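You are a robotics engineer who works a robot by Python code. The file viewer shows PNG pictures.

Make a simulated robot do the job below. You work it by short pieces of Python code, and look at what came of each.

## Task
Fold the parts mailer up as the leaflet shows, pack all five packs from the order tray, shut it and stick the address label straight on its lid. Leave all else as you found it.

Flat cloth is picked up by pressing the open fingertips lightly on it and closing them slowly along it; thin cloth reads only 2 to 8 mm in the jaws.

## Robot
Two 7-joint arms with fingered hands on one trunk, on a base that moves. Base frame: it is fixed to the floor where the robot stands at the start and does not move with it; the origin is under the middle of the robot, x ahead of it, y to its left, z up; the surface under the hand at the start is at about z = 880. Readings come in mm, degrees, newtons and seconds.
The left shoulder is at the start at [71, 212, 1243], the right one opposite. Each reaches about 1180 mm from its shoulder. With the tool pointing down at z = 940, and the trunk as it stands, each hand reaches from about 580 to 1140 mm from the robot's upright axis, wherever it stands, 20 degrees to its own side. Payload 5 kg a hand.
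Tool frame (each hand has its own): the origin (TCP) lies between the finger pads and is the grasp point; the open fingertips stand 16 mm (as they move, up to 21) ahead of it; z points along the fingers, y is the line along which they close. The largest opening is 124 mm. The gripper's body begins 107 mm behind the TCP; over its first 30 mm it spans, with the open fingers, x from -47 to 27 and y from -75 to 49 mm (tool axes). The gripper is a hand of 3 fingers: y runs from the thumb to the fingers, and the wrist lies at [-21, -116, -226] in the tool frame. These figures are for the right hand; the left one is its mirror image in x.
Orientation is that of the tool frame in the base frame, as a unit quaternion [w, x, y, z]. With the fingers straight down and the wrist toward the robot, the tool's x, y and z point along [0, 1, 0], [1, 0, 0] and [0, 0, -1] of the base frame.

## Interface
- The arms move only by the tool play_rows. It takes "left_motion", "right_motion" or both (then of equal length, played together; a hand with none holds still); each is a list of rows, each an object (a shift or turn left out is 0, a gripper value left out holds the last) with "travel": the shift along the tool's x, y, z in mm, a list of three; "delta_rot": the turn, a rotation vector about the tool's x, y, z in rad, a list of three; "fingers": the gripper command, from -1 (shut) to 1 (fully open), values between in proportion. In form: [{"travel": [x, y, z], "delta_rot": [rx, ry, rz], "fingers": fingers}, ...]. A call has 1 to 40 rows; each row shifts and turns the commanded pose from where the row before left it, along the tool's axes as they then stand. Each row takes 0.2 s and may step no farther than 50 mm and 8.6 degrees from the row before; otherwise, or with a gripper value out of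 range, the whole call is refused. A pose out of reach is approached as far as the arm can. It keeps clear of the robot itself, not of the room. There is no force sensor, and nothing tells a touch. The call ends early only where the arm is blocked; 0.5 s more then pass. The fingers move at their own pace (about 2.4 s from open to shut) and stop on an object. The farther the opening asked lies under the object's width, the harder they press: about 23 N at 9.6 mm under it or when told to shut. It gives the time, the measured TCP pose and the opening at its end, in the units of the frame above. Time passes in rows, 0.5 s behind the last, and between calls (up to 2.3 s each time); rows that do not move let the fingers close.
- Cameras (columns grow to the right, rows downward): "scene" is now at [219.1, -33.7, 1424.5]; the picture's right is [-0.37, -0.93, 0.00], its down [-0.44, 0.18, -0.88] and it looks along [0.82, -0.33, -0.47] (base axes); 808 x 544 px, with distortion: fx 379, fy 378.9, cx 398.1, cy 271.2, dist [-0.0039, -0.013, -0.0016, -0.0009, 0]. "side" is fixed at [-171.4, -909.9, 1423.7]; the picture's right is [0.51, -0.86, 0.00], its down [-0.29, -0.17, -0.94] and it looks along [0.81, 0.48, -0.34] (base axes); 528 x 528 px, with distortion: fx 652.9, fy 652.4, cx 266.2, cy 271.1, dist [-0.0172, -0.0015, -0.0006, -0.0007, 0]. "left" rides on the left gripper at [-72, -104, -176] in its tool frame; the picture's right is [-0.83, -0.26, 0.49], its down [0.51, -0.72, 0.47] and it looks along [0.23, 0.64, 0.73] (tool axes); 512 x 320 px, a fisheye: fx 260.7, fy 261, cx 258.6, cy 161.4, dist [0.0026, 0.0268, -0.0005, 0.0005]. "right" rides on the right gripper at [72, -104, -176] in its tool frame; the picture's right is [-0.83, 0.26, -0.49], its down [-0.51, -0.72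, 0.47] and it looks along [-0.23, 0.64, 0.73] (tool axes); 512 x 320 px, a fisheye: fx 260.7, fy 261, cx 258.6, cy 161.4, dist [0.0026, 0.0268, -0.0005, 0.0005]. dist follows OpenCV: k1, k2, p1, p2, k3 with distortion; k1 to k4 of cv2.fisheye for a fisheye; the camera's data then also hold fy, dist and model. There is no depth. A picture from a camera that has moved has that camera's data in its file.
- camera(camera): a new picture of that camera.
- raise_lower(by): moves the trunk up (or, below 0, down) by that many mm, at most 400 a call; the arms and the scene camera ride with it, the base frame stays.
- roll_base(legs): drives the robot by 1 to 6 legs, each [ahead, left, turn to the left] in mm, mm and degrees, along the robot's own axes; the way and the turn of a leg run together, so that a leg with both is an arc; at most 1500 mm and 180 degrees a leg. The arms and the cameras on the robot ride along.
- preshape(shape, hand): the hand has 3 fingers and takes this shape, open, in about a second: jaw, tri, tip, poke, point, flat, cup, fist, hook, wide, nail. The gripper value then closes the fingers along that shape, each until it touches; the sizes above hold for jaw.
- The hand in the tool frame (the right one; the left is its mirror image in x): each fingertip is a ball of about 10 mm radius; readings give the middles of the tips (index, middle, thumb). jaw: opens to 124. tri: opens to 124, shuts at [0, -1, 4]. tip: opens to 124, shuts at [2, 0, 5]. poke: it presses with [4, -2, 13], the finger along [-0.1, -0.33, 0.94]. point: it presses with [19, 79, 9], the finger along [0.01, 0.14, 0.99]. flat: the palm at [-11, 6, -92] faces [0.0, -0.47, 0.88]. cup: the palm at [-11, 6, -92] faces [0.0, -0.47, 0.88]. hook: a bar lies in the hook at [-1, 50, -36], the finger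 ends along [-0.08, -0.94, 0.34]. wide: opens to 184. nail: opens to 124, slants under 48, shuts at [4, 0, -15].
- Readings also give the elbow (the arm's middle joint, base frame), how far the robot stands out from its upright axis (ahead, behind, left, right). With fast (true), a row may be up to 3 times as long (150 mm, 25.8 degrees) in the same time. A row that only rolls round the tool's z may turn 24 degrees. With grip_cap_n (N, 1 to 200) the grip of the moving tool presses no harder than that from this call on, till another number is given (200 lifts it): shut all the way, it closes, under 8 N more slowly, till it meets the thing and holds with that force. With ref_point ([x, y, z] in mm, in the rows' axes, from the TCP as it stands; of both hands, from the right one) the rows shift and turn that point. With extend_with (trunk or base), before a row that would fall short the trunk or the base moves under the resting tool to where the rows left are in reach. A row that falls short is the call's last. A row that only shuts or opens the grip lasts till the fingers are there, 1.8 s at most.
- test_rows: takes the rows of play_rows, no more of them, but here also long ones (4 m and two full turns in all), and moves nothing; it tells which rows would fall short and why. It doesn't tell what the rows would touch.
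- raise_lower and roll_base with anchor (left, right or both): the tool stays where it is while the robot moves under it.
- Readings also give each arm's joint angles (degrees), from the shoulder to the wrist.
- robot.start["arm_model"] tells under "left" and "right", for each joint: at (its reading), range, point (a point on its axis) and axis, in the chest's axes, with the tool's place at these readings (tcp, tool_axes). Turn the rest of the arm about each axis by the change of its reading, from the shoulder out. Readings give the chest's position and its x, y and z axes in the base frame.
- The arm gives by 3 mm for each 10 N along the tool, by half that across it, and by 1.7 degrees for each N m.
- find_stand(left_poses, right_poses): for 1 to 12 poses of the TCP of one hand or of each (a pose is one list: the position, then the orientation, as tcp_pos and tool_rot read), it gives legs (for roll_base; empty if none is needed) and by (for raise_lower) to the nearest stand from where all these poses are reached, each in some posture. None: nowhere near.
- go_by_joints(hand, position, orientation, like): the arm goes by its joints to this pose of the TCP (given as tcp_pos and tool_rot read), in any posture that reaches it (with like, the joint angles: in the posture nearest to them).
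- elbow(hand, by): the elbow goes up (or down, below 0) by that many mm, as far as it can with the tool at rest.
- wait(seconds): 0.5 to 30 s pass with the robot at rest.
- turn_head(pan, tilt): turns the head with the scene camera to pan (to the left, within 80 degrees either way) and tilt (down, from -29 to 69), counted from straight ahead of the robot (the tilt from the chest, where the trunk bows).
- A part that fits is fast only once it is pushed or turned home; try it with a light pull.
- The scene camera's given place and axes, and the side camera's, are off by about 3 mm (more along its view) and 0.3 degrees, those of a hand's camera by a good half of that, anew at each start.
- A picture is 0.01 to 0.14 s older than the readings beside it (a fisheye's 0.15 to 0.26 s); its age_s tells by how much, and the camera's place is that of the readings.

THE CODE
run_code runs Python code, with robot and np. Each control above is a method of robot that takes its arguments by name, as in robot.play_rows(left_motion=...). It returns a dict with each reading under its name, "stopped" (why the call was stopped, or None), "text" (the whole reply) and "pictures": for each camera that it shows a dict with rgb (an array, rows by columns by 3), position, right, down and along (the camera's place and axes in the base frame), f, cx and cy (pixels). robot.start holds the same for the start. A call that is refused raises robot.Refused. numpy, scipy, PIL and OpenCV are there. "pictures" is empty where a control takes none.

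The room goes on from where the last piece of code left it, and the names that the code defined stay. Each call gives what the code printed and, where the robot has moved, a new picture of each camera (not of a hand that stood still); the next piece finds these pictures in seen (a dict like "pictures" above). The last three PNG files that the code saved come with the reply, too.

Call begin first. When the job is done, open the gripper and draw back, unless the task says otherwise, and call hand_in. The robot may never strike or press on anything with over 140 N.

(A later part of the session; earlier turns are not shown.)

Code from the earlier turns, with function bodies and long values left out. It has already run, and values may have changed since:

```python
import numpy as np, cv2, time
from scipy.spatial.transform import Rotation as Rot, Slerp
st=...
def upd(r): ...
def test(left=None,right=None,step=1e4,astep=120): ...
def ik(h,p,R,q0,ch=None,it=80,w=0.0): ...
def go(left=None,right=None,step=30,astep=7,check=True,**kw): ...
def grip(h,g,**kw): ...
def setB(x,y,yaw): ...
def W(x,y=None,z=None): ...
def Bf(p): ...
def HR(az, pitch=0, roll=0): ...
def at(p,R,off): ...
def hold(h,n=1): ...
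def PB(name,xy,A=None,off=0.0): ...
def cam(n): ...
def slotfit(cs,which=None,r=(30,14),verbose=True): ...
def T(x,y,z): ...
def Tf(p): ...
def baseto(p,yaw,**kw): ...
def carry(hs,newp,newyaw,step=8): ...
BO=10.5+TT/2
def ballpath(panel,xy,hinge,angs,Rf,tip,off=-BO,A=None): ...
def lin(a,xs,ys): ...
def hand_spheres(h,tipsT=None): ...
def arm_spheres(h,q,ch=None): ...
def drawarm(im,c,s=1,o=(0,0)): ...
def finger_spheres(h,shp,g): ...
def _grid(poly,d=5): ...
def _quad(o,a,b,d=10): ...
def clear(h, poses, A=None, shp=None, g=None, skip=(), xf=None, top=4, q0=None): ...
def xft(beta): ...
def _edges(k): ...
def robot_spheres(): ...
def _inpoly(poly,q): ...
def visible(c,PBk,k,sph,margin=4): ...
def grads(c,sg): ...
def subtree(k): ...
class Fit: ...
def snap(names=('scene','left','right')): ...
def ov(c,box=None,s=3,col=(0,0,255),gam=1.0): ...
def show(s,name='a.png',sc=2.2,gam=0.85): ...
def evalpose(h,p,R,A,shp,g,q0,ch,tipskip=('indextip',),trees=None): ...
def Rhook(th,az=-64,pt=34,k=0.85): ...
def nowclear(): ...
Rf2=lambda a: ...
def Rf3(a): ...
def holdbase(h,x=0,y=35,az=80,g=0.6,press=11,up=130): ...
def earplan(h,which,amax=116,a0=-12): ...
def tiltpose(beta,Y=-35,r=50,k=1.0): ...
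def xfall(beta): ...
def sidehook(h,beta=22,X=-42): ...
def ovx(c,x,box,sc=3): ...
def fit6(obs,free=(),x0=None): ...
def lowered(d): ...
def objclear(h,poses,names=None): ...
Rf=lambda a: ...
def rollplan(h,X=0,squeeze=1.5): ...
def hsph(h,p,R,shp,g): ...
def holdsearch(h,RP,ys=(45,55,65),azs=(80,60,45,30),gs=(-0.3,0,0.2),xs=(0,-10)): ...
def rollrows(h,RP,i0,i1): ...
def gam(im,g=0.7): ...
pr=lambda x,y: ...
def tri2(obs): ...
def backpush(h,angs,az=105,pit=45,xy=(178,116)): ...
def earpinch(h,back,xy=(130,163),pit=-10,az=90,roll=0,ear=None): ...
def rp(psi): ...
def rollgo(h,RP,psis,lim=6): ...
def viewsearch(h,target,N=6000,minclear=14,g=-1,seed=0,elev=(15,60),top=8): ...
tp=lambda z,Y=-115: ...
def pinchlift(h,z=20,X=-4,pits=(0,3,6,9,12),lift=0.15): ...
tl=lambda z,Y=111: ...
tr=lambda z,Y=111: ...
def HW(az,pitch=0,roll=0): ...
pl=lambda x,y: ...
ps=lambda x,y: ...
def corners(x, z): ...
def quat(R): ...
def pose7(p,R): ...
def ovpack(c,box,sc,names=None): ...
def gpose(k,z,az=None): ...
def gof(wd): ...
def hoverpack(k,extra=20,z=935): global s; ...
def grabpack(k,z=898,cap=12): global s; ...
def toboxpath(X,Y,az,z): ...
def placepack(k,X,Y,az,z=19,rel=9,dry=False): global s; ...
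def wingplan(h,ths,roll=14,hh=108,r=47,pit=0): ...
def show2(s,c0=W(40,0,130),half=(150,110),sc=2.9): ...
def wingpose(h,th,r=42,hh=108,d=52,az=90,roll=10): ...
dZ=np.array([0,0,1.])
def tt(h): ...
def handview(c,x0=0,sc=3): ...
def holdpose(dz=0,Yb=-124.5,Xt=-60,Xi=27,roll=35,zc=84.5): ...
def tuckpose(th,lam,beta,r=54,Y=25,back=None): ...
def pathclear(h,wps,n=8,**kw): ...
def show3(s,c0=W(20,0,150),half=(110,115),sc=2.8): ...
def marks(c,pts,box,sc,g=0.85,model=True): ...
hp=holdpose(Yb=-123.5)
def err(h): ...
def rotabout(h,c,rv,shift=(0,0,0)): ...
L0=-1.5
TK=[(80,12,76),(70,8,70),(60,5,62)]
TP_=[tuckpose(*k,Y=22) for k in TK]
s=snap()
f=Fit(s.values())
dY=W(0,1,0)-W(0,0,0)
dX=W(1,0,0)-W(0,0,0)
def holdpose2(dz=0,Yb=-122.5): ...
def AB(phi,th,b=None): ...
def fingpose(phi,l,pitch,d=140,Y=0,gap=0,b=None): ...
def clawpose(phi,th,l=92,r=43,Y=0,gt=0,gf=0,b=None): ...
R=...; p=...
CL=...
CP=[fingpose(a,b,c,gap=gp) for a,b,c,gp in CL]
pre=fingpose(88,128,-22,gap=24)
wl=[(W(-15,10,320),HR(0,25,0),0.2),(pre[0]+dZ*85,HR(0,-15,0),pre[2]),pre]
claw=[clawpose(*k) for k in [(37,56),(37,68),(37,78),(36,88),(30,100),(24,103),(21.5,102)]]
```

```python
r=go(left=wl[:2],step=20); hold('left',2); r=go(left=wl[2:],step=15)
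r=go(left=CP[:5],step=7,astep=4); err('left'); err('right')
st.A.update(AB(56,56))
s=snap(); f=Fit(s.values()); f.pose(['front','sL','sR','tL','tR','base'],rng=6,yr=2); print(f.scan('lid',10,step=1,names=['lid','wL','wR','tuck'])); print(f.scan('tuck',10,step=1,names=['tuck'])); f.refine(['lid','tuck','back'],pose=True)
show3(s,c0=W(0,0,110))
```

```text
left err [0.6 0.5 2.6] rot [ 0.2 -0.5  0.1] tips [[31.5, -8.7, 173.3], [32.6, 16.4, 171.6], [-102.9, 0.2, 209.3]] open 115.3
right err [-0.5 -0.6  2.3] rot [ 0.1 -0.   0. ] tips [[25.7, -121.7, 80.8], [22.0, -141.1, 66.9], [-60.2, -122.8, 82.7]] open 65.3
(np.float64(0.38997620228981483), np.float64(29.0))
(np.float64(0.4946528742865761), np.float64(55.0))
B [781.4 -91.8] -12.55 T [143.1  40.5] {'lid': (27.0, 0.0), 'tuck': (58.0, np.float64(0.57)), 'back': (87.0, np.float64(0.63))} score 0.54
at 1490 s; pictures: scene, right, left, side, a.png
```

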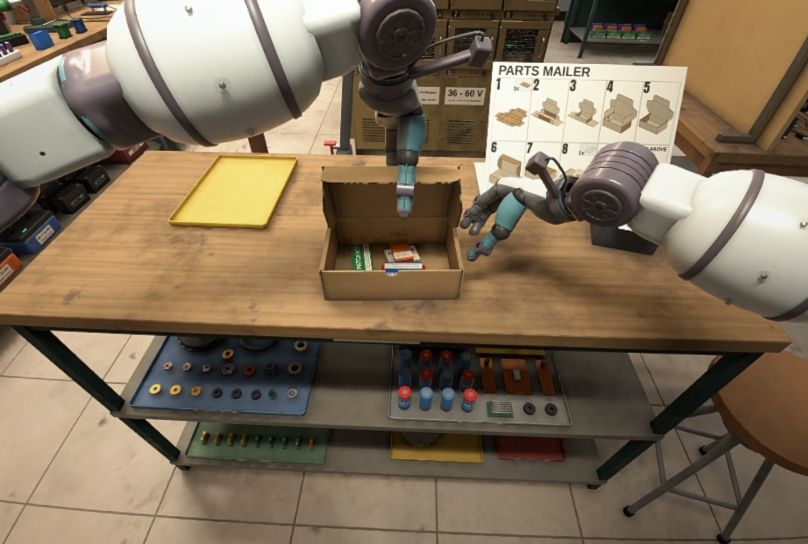

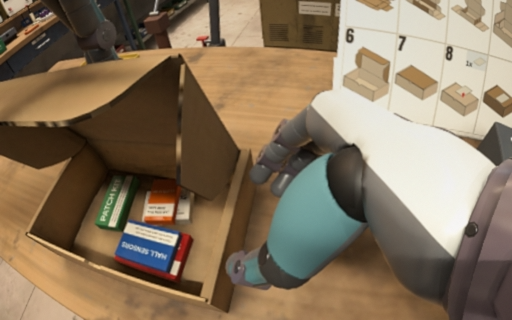

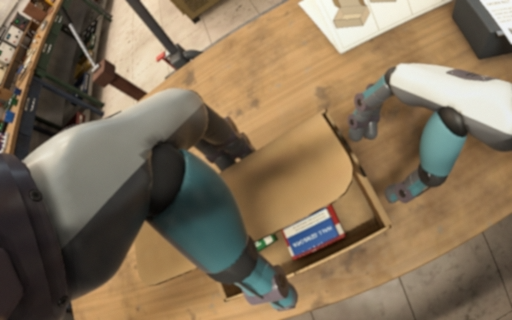

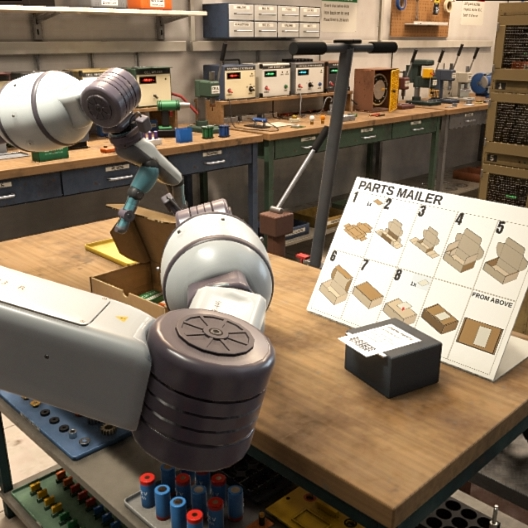

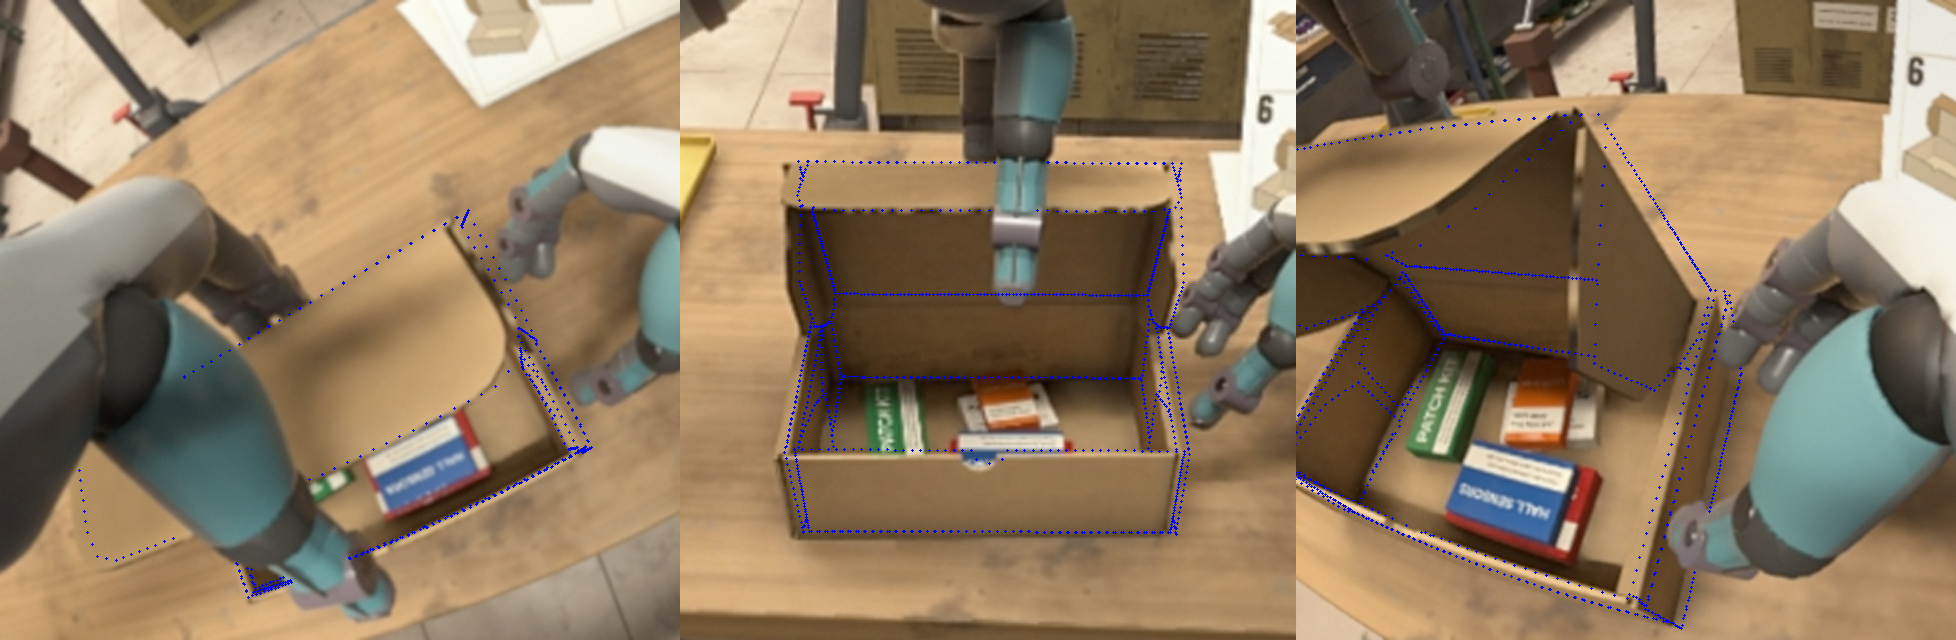

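```python
p,R=st.cmd['right']
r=go(right=[(p+dZ*15-dY*15,R,hp[2]),(p+dZ*60-dY*50,R,hp[2])],step=12)
s=snap(); f=Fit(s.values()); f.pose(['front','sL','sR','tL','tR','base'],rng=10,yr=3); print(f.scan('lid',10,step=1,names=['lid','wL','wR','tuck'])); print(f.scan('tuck',10,step=1,names=['tuck'])); f.refine(['lid','tuck','back','front','wL','wR'],pose=True)
show3(s,c0=W(0,0,110)); err('left')
```

```text
(np.float64(0.46579055635461286), np.float64(25.0))
(np.float64(0.5284834959956806), np.float64(49.0))
B [775.7 -83.3] -15.42 T [135.4  47.2] {'lid': (25.0, 0.0), 'tuck': (48.5, np.float64(0.52)), 'back': (87.0, np.float64(0.43)), 'front': (91.5, np.float64(0.57)), 'wL': (87.5, np.float64(0.76)), 'wR': (87.5, np.float64(0.45))} score 0.56
left err [ 0.9 -1.1  1.6] rot [-0.  -0.2  0.1] tips [[43.2, -23.4, 172.1], [50.6, 2.5, 171.2], [-81.2, -24.6, 208.7]] open 115.3
at 1492 s; pictures: scene, right, side, a.png
```

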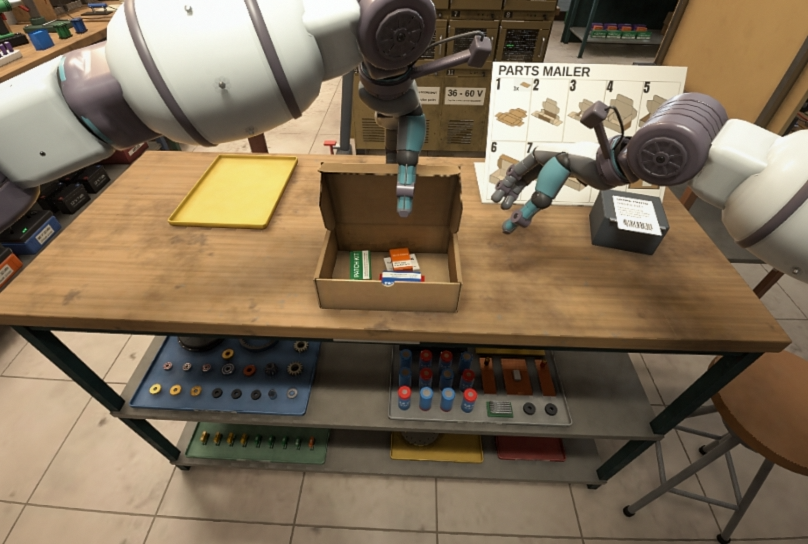

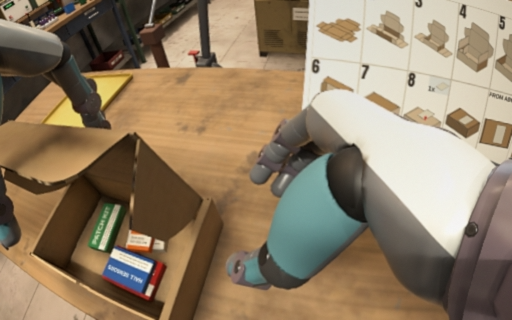

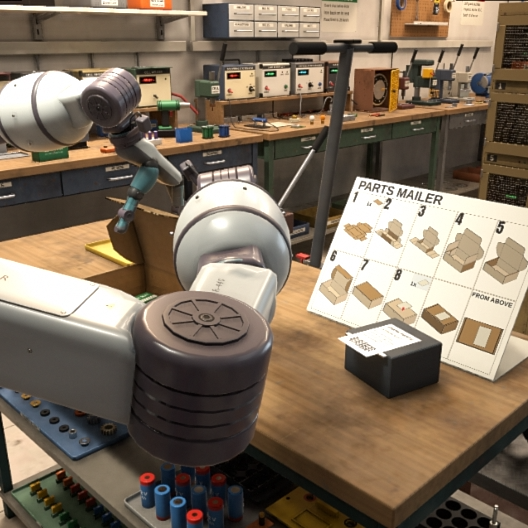

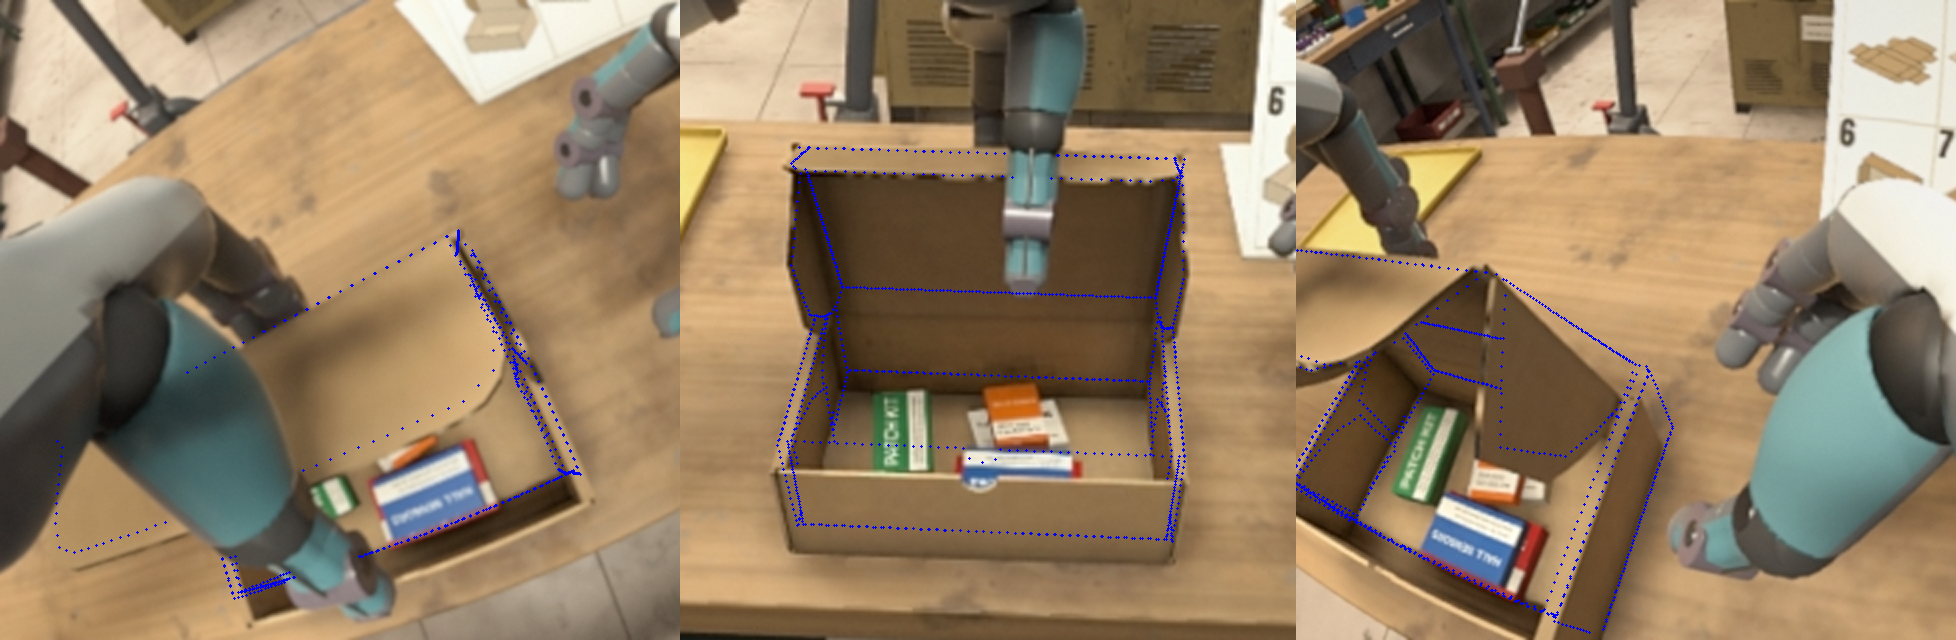

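```python
p=st.Bp-dX*18; setB(p[0],p[1],st.Byaw); st.A.update(front=90,lid=20,tuck=56,wL=89,wR=88)
s=snap(); f=Fit(s.values()); f.pose(['front','sL','sR','tL','tR'],rng=10,yr=3); print(f.scan('lid',12,step=1,names=['lid','wL','wR','tuck'])); print(f.scan('tuck',10,step=1,names=['tuck'])); f.refine(['lid','tuck','back','front','wL','wR'],pose=True)
show3(s,c0=W(0,0,110)); err('left')
```

```text
(np.float64(0.6678955467395749), np.float64(18.0))
(np.float64(0.6948113321906588), np.float64(58.0))
B [753.6 -78.4] -14.6 T [112.8  46.3] {'lid': (18.0, 0.0), 'tuck': (57.0, np.float64(0.7)), 'back': (87.0, np.float64(0.8)), 'front': (93.5, np.float64(0.93)), 'wL': (87.0, np.float64(0.8)), 'wR': (90.0, np.float64(0.72))} score 0.76
left err [ 0.9 -1.1  1.6] rot [-0.  -0.2  0.1] tips [[65.4, -23.1, 172.1], [73.2, 2.6, 171.2], [-58.9, -22.6, 208.7]] open 115.3
at 1492 s; pictures: a.png
```

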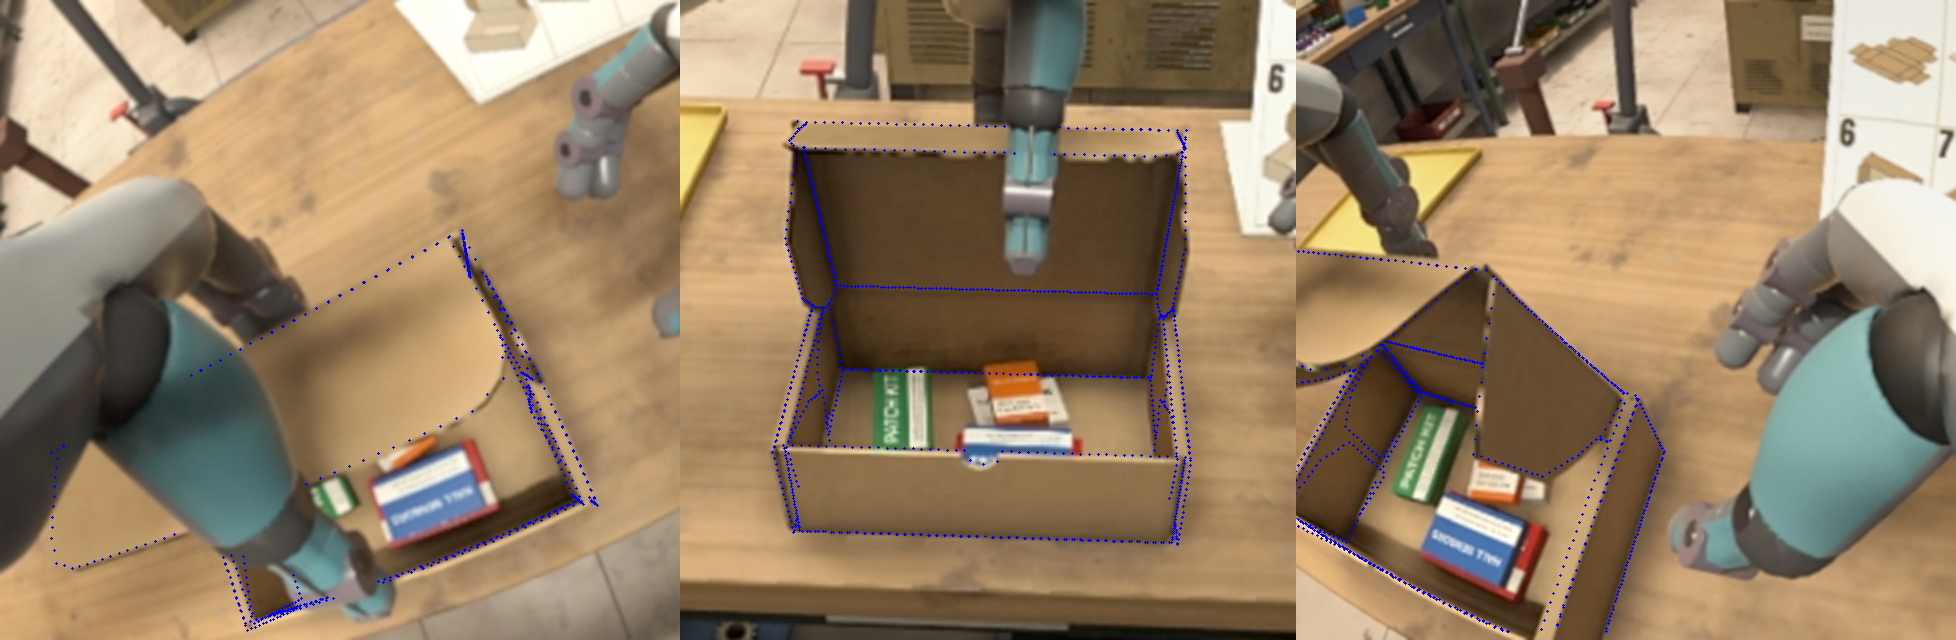

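```python
dY=W(0,1,0)-W(0,0,0); dX=W(1,0,0)-W(0,0,0)
p,R=st.cmd['left']; g=st.g['left']
r=go(left=[(p+dX*30+dZ*3,R,g),(p+dX*50+dZ*30,HR(0,-20,0),g),(p+dX*55+dZ*125,HR(0,-20,0),g)],step=10)
st.A.update(front=90,lid=9,tuck=56)
s=snap(); f=Fit(s.values()); f.pose(['front','sL','sR','tL','tR'],rng=8,yr=3); print(f.scan('lid',8,step=1,names=['lid','wL','wR','tuck'])); f.refine(['lid','tuck','back','wL','wR'],pose=True)
def stoppose(side,X,z=55,Yc=-25,d=120,roll=45):
    # two fingertips on a line along Y; side=-1 front stop (hand leans to robot), +1 back stop
    R=HR(90,0,side*roll); th_=np.array([0,-d/2,3.]); fx=np.array([-16 if side<0 else 9,d/2,4.5]); v=fx-th_
    R=R@Rot.align_vectors([[0,1,0]],[v/np.linalg.norm(v)])[0].as_matrix()
    return W(X,Yc-d/2,z)-R@th_,R,(d-21)/62-1
fs=stoppose(-1,-76.5-BO-12)
wr=[(fs[0]-dX*30+dZ*70-dY*110,HR(50,0,-10),fs[2]),(fs[0]-dX*15+dZ*25,fs[1],fs[2]),fs]
pathclear('right',wr); print(test(right=wr+[(fs[0]+dX*60,fs[1],fs[2])]))
clear('right',[stoppose(-1,-76.5-BO)[:2]],A=AB(37,56),g=fs[2],top=6)
def sph(h,p,R,g):
    return finger_spheres(h,'jaw',g)
x=finger_spheres('right','jaw',0.6); print(type(x), len(x), x[:3] if isinstance(x,list) else x)
x=hand_spheres('right'); print(type(x), len(x), x[:3] if isinstance(x,list) else x)
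```

```text
(np.float64(0.7550870073056614), np.float64(8.0))
B [755.  -76.5] -14.48 T [113.7  48.5] {'lid': (8.0, 0.0), 'tuck': (57.0, np.float64(0.83)), 'back': (87.0, np.float64(0.76)), 'wL': (91.0, np.float64(0.84)), 'wR': (95.0, np.float64(0.7))} score 0.78
right clear: [('middletip/front', 12, 23), ('thumbtip/front', 13, 23), ('indextip/wR', 21, 3), ('middle1/front', 23, 23)]
right {'leaflet': (226, 'middle1', 0), 'disp': (201, 'middle0', 0), 'table(arm)': (210, 'fore', 23)}
every row is in reach
right fingertips at the last pose, as now bent (base frame): [[706.0, -46.0, 920.0], [722.0, -48.0, 937.0], [698.0, -131.0, 935.0]]
right clear: [('middletip/front', 0, 0), ('thumbtip/front', 1, 0), ('middle1/front', 11, 0), ('thumb1/front', 13, 0), ('indextip/front', 17, 0), ('thumbtip/iR', 20, 0)]
<class 'list'> 30 [(array([  9.8,  40.4, -85.7]), 12, 'index0'), (array([  9.6,  42.8, -73.4]), 12, 'index0'), (array([  9.4,  45.2, -61. ]), 12, 'index0')]
<class 'list'> 23 [(array([   8.,   38., -100.]), 14.0, 'palm'), (array([   4.8,   20.4, -111. ]), 15.6, 'palm'), (array([   1.6,    2.8, -122. ]), 17.2, 'palm')]
at 1496 s; pictures: scene, left, side
```

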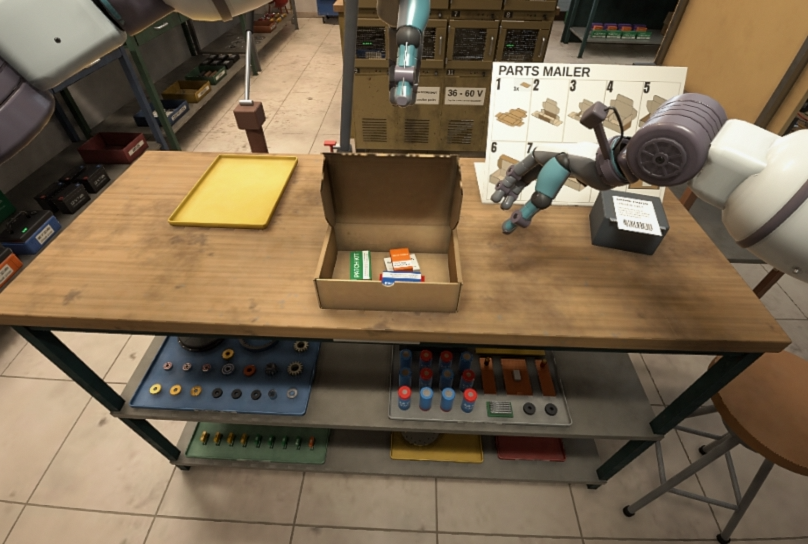

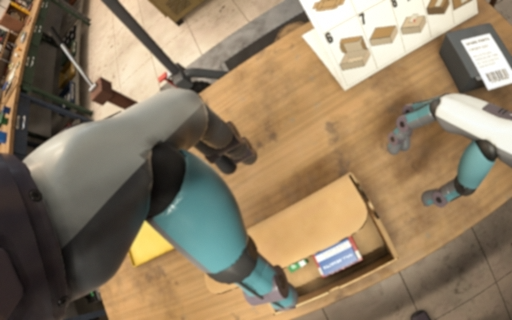

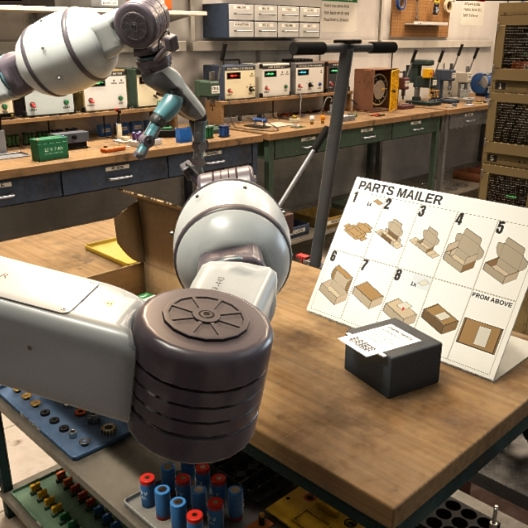

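```python
def allsph(h,p,R,g,shp='jaw',arm=True):
    S_=[(p+R@c,r_,n) for c,r_,n in list(hand_spheres(h))+list(finger_spheres(h,shp,g))]
    if arm:
        q_,e,_=ik(h,p,R,np.array(st.last[h+'_joint angles']))
        S_+=[(np.array(c),r_,n) for c,r_,n in arm_spheres(h,q_)]
    return S_
def hh_(Lp,Rp,top=2):
    a=allsph('left',*Lp); b=allsph('right',*Rp); out={}
    for c,r1,n1 in a:
        for c2,r2,n2 in b:
            d=np.linalg.norm(c-c2)-r1-r2; k=n1+'|'+n2
            if d<out.get(k,1e9): out[k]=d
    return [(k,int(v)) for k,v in sorted(out.items(),key=lambda x:x[1])[:top]]
print(set(n for _,_,n in hand_spheres('right')))
FS=stoppose(-1,-76.5-BO)
for k in CL[3:]:
    print(k,hh_(fingpose(k[0],k[1],k[2],gap=k[3]),FS))
for roll in [10,25,40]:
    BS=stoppose(1,76.5+BO+3,z=60,roll=roll)
    print(roll,np.round(Bf(BS[0]),1)); clear('right',[BS[:2]],A=AB(37,56),g=BS[2],top=6); objclear('right',[BS[:2]])
    print('  ',hh_(fingpose(37,94,-13),BS),hh_(clawpose(37,56),BS),hh_(clawpose(36,88),BS),hh_(clawpose(22,102),BS))
    print('  ',test(right=[(BS[0]+dX*50-dY*200+dZ*50,BS[1],BS[2]),(BS[0]+dX*50,BS[1],BS[2])])[:200])
```

```text
{'cam', 'palm', 'wrist', 'thenar'}
(64, 111, -16, 2) [('thumbtip|palm', 77), ('thumb1|palm', 94)]
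(56, 106, -15, 1) [('thumbtip|palm', 59), ('thumb1|palm', 76)]
(48, 101, -14, 0) [('thumbtip|palm', 43), ('thumb1|palm', 58)]
(42, 97, -13, 0) [('thumbtip|palm', 31), ('thumb1|palm', 46)]
(37, 94, -13, 0) [('thumbtip|palm', 23), ('thumbtip|middle0', 39)]
10 [ 96.3 -25.2  62.9]
right clear: [('thumbtip/back', 0, 0), ('indextip/back', 0, 0), ('index1/back', 0, 0), ('thumbtip/lid', 1, 0), ('index1/lid', 1, 0), ('thumb1/back', 1, 0)]
right {'leaflet': (184, 'wristj', 0), 'disp': (191, 'fore', 0), 'table(arm)': (182, 'elbow', 0)}
   [('middle0|palm', 61), ('middle1|palm', 62)] [('middle0|palm', 43), ('middle1|palm', 47)] [('middle0|palm', 52), ('middle1|palm', 53)] [('middle1|index0', 72), ('middletip|index0', 75)]
   every row is in reach
right fingertips at the last pose, as now bent (base frame): [[896.0, -93.0, 940.0], [918.0, -101.0, 936.0], [877.0, -177.0, 941.0]]
25 [ 96.9 -25.2  61.5]
right clear: [('indextip/back', 0, 0), ('thumbtip/back', 0, 0), ('index1/back', 3, 0), ('thumbtip/lid', 3, 0), ('index1/lid', 3, 0), ('indextip/lid', 4, 0)]
right {'leaflet': (128, 'wristj', 0), 'disp': (183, 'fore', 0), 'table(arm)': (177, 'elbow', 0)}
   [('middletip|index0', 83), ('middle1|index0', 83)] [('middle0|index0', 70), ('middle0|palm', 71)] [('middle1|index0', 75), ('middletip|index0', 78)] [('middle1|index0', 86), ('middle1|index1', 87)]
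   every row is in reach
right fingertips at the last pose, as now bent (base frame): [[895.0, -93.0, 941.0], [916.0, -101.0, 931.0], [876.0, -177.0, 941.0]]
40 [ 97.1 -25.2  60. ]
right clear: [('indextip/back', 0, 0), ('thumbtip/back', 1, 0), ('index1/back', 6, 0), ('indextip/lid', 6, 0), ('thumbtip/lid', 6, 0), ('index1/lid', 6, 0)]
right {'leaflet': (75, 'wristj', 0), 'disp': (189, 'fore', 0), 'table(arm)': (161, 'wristj', 0)}
   [('middletip|index1', 91), ('middletip|indextip', 92)] [('middle1|index0', 85), ('middle1|index1', 86)] [('middle1|index0', 88), ('middle1|index1', 88)] [('middletip|indextip', 90), ('middletip|index1', 91)]
   right hand would fall short: row 1, 2 (row 1: joint 6 at its end (1 is at the shoulder); short by 9.0 mm and 6.0 degrees; the last pose is in reach with the trunk moved by -100.0 mm; with extend_with
at 1496 s; pictures: scene, side
```

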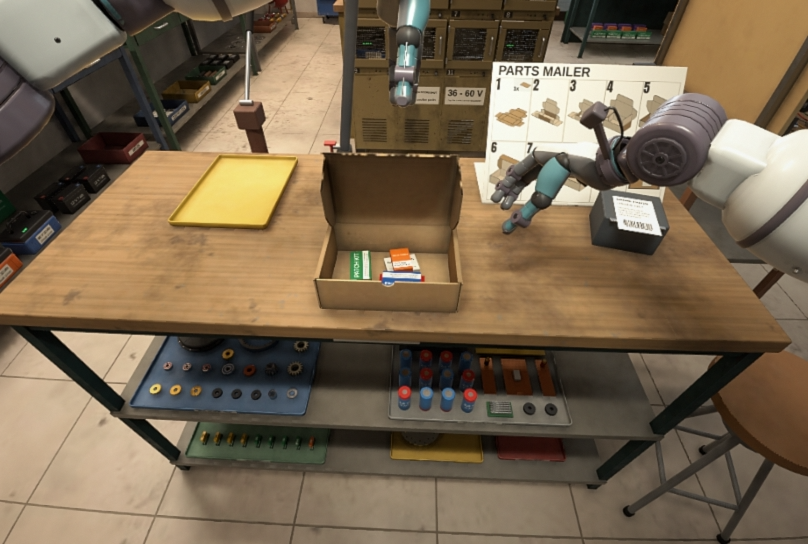

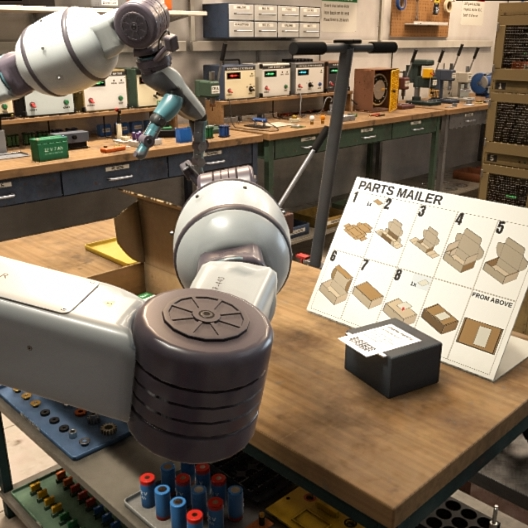

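```python
st.A.update(wL=89,wR=89)
fs=stoppose(-1,-76.5-BO-12,z=50,roll=50)
wr=[(fs[0]-dX*30+dZ*70-dY*110,HR(50,0,-10),fs[2]),(fs[0]-dX*15+dZ*25,fs[1],fs[2]),fs]
pathclear('right',wr); t=test(right=wr); print(t[:100])
assert 'every row' in t
r=go(right=wr,step=20)
B0p,B0y=st.Bp.copy(),st.Byaw; tgt=B0p+dX*32
seq=[]
for t in np.linspace(0,1,6):
    setB(*(B0p+(tgt-B0p)*t)[:2],B0y+(-13-B0y)*t); seq.append(stoppose(-1,-76.5-BO,z=50,roll=50))
r=go(right=seq,step=4); err('right')
dY=W(0,1,0)-W(0,0,0); dX=W(1,0,0)-W(0,0,0)
s=snap(); f=Fit(s.values()); f.pose(['front','sL','sR','tL','tR','wL','wR','tuck'],rng=8,yr=3); f.refine(['lid','tuck','back'],pose=True)
show3(s,c0=W(0,0,110)); err('right')
```

```text
right clear: [('middletip/front', 12, 23), ('thumbtip/front', 13, 23), ('indextip/wR', 16, 3), ('index1/wR', 19, 3)]
right {'leaflet': (225, 'middle1', 0), 'disp': (201, 'middle0', 0), 'table(arm)': (204, 'fore', 23)}
every row is in reach
right fingertips at the last pose, as now bent (base frame): [[649.0, -32.0, 9
right err [-0.3  0.6  1.5] rot [-0.2  0.3  0.1] tips [[-104.6, 31.1, 31.7], [-88.5, 36.2, 50.8], [-88.7, -84.6, 51.4]] open 98.2
B [784.1 -84.7] -12.35 T [143.9  48. ] {'lid': (8.0, 0.0), 'tuck': (57.0, np.float64(0.65)), 'back': (87.0, np.float64(0.8))} score 0.74
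right err [-0.3  0.6  1.5] rot [-0.2  0.3  0.1] tips [[-102.4, 32.8, 31.7], [-86.3, 37.7, 50.8], [-87.9, -83.1, 51.4]] open 98.2
at 1504 s; pictures: scene, right, side, a.png
```

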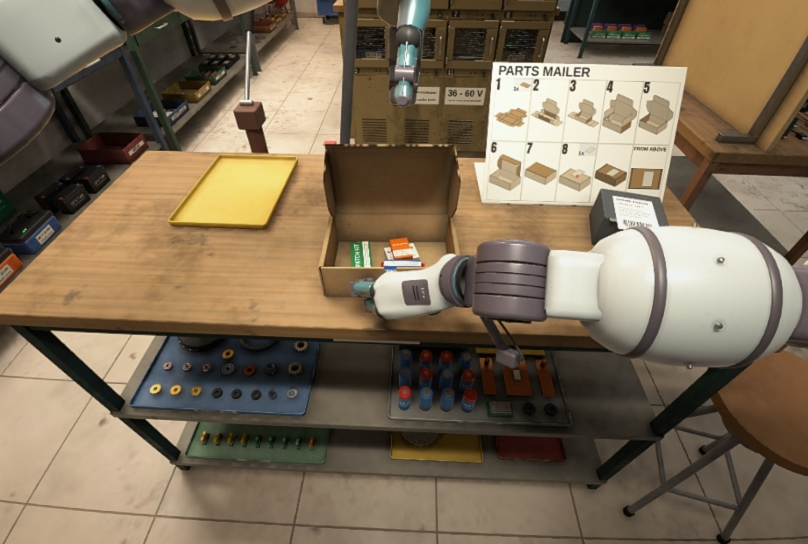

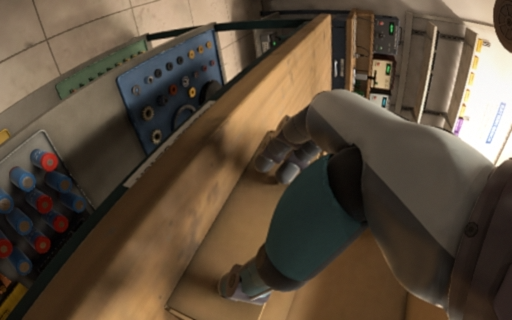

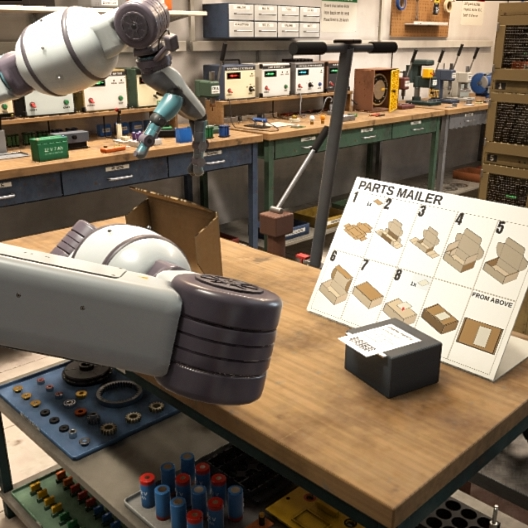

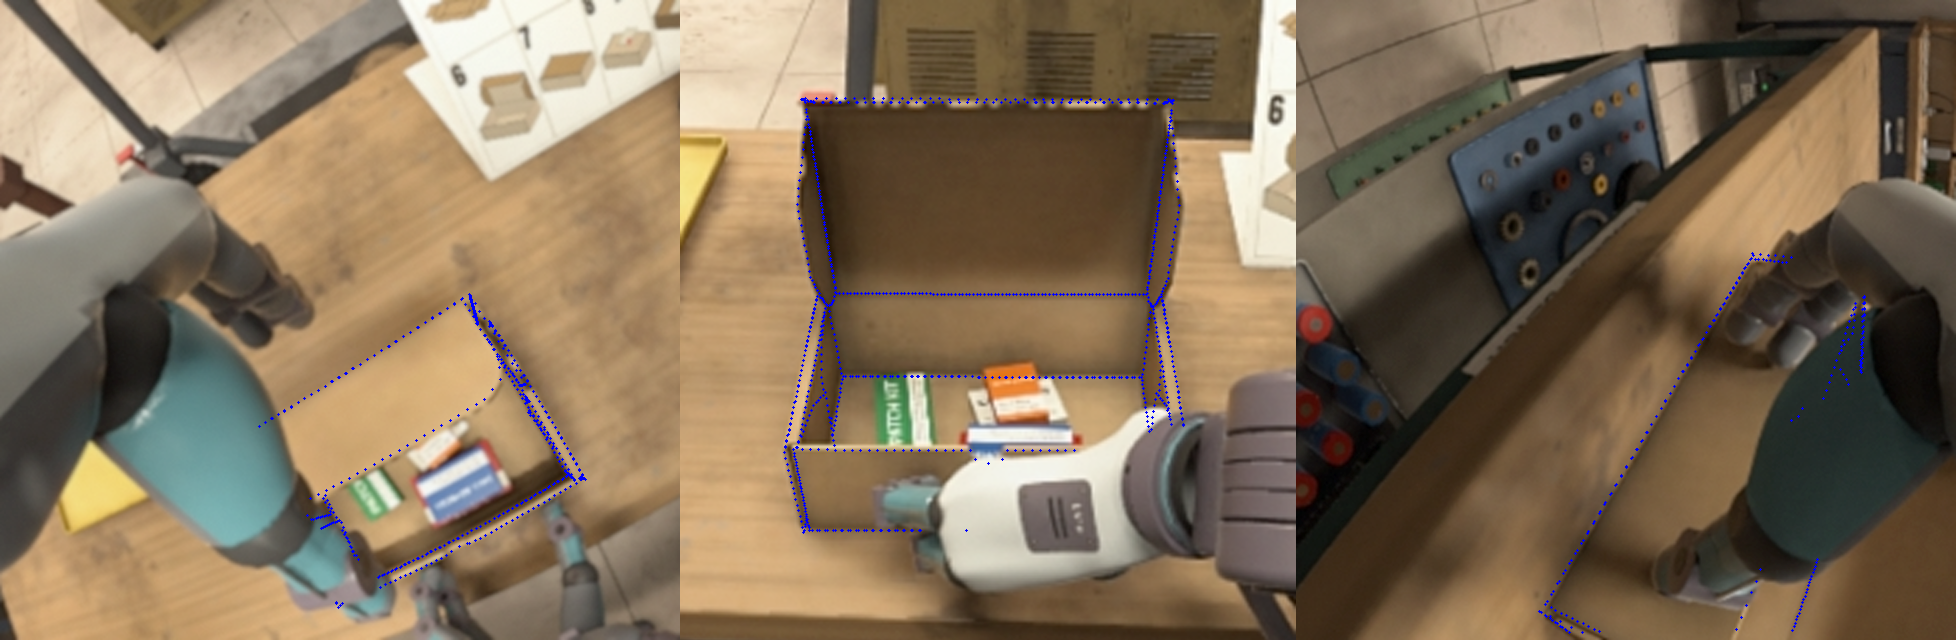

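```python
st.A['front']=91
CL=[(85,126,-22,7),(80,123,-20,6),(72,117,-18,4),(64,111,-16,2),(56,106,-15,1),(48,101,-14,0),(42,97,-13,0),(37,94,-13,0)]
CP=[fingpose(a,b,c,gap=gp) for a,b,c,gp in CL]
pre=fingpose(85,126,-22,gap=22)
wl=[(pre[0]+dZ*85,HR(0,-20,0),pre[2]),pre]
pathclear('left',wl)
r=go(left=wl,step=15)
r=go(left=CP[:5],step=6,astep=4); err('left'); err('right')
st.A.update(AB(56,56))
s=snap(); f=Fit(s.values()); f.pose(['front','sL','sR','tL','tR'],rng=8,yr=2); print(f.scan('lid',10,step=1,names=['lid','wL','wR','tuck'])); print(f.scan('tuck',10,step=1,names=['tuck'])); f.refine(['lid','tuck','back'],pose=True)
show3(s,c0=W(0,0,110))
```

```text
left clear: [('index1/lid', 16, 15), ('index1/tuck', 17, 14), ('thumb1/tuck', 18, 15), ('indextip/lid', 18, 15)]
left {'leaflet': (283, 'indextip', 15), 'disp': (415, 'indextip', 15), 'table(arm)': (308, 'elbow', 15)}
left err [ 0.3 -0.7  2.6] rot [-0.1 -0.2 -0.1] tips [[30.5, -8.7, 171.9], [30.3, 15.8, 172.2], [-103.2, -0.8, 209.7]] open 115.9
right err [-0.3  0.4  1.6] rot [-0.2  0.3 -0. ] tips [[-102.2, 32.7, 31.9], [-86.0, 36.6, 50.9], [-87.9, -83.3, 51.4]] open 98.1
(np.float64(0.45765442795756545), np.float64(37.0))
(np.float64(0.5374383308780414), np.float64(55.0))
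B [787.8 -85.3] -12.3 T [147.6  48.4] {'lid': (36.5, np.float64(0.24)), 'tuck': (56.0, np.float64(0.65)), 'back': (87.0, np.float64(0.7))} score 0.66
at 1510 s; pictures: scene, left, side, a.png
```

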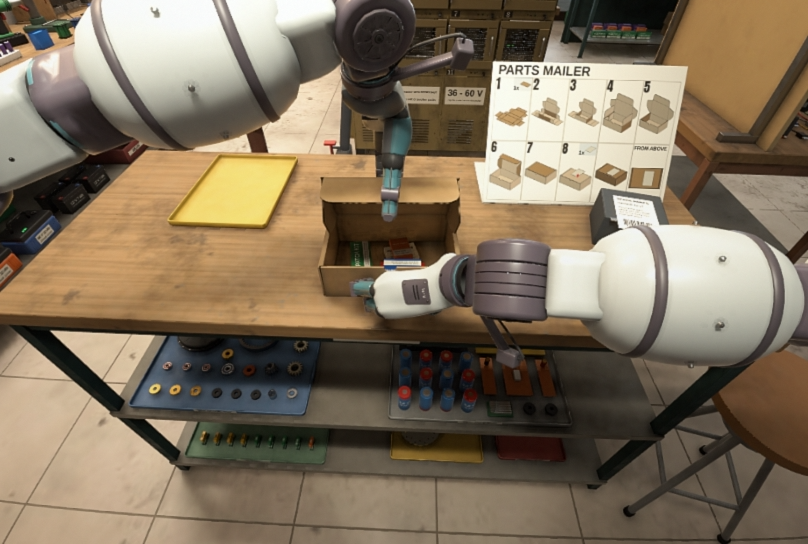

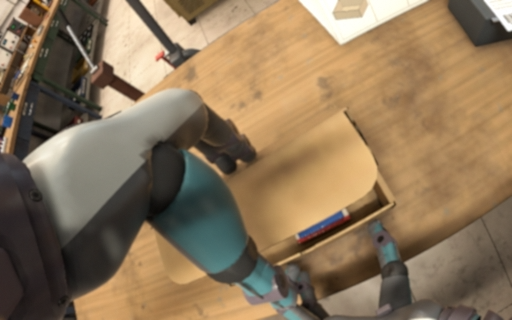

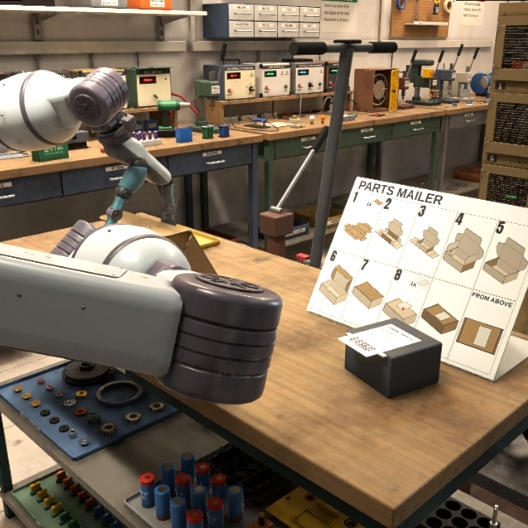

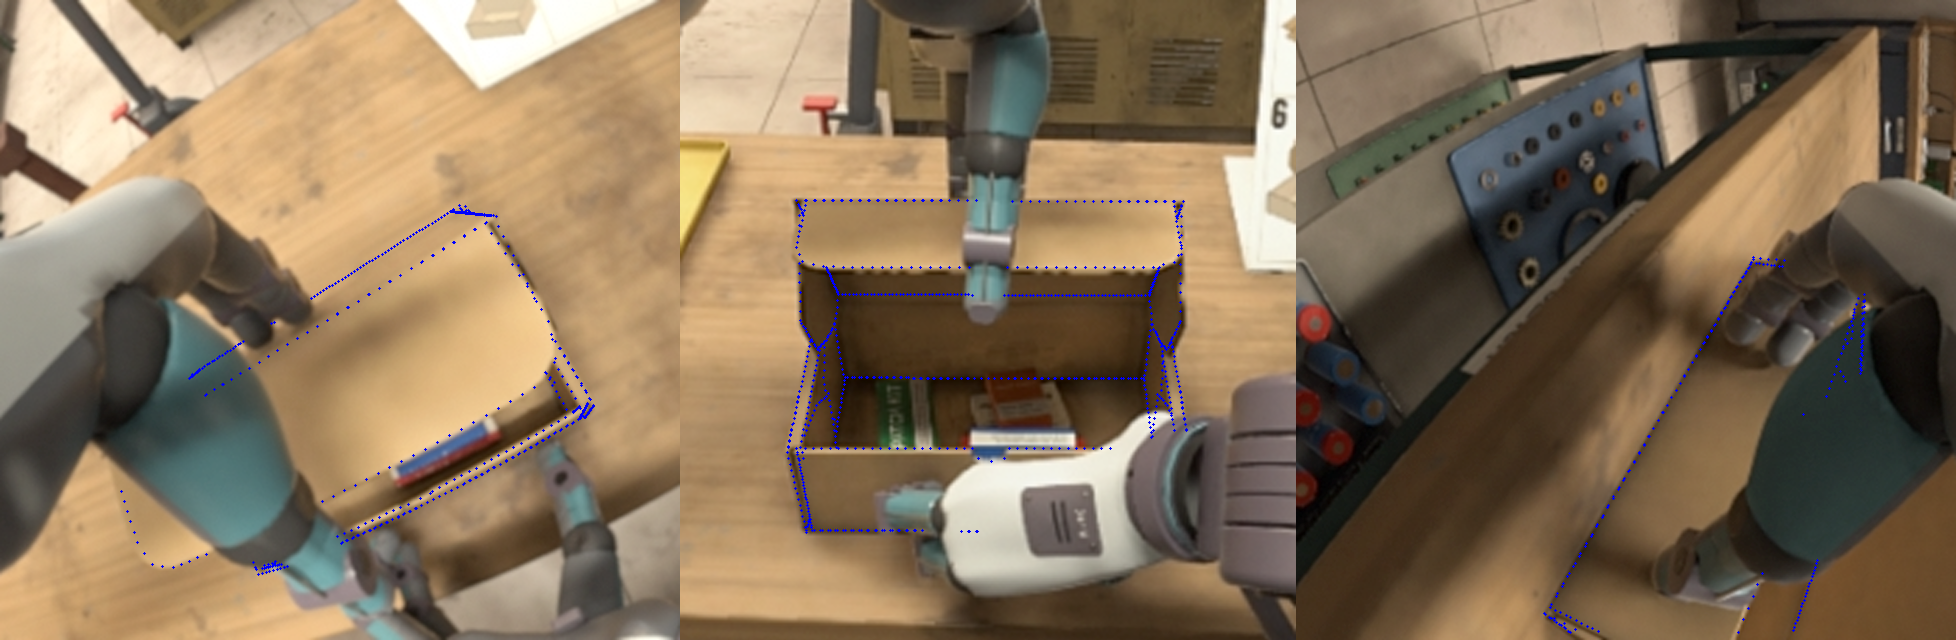

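```python
setB(784.8,-84.9,-12.3)
r=go(left=CP[5:],step=5,astep=4); err('left'); err('right')
upd(robot.wait(seconds=8))
st.A.update(AB(37,56))
s=snap(); f=Fit(s.values()); print(f.scan('lid',8,step=1,names=['lid','wL','wR','tuck'])); print(f.scan('tuck',10,step=1,names=['tuck'])); f.refine(['lid','tuck','back'],pose=True)
show3(s,c0=W(0,0,110)); err('left')
```

```text
left err [-0.3 -0.   0.3] rot [-0.1 -0.3  0.1] tips [[6.4, -7.7, 142.7], [9.7, 16.7, 140.8], [-125.0, -0.2, 173.5]] open 113.2
right err [-0.3  0.5  1.4] rot [-0.2  0.3 -0. ] tips [[-103.0, 32.9, 31.7], [-86.8, 36.9, 50.7], [-88.8, -83.1, 51.2]] open 98.1
(np.float64(0.6728835659802065), np.float64(59.0))
(np.float64(0.7901260735626631), np.float64(54.0))
B [784.3 -84.9] -12.3 T [144.2  47.9] {'lid': (59.0, np.float64(0.35)), 'tuck': (54.5, np.float64(0.77)), 'back': (87.0, 0.0)} score 0.64
left err [-0.3 -0.   0.1] rot [ 0.  -0.2  0. ] tips [[0.1, -7.3, 140.9], [10.1, 16.8, 140.5], [-124.5, 0.0, 173.5]] open 113.6
at 1520 s; pictures: scene, left, side, a.png
```

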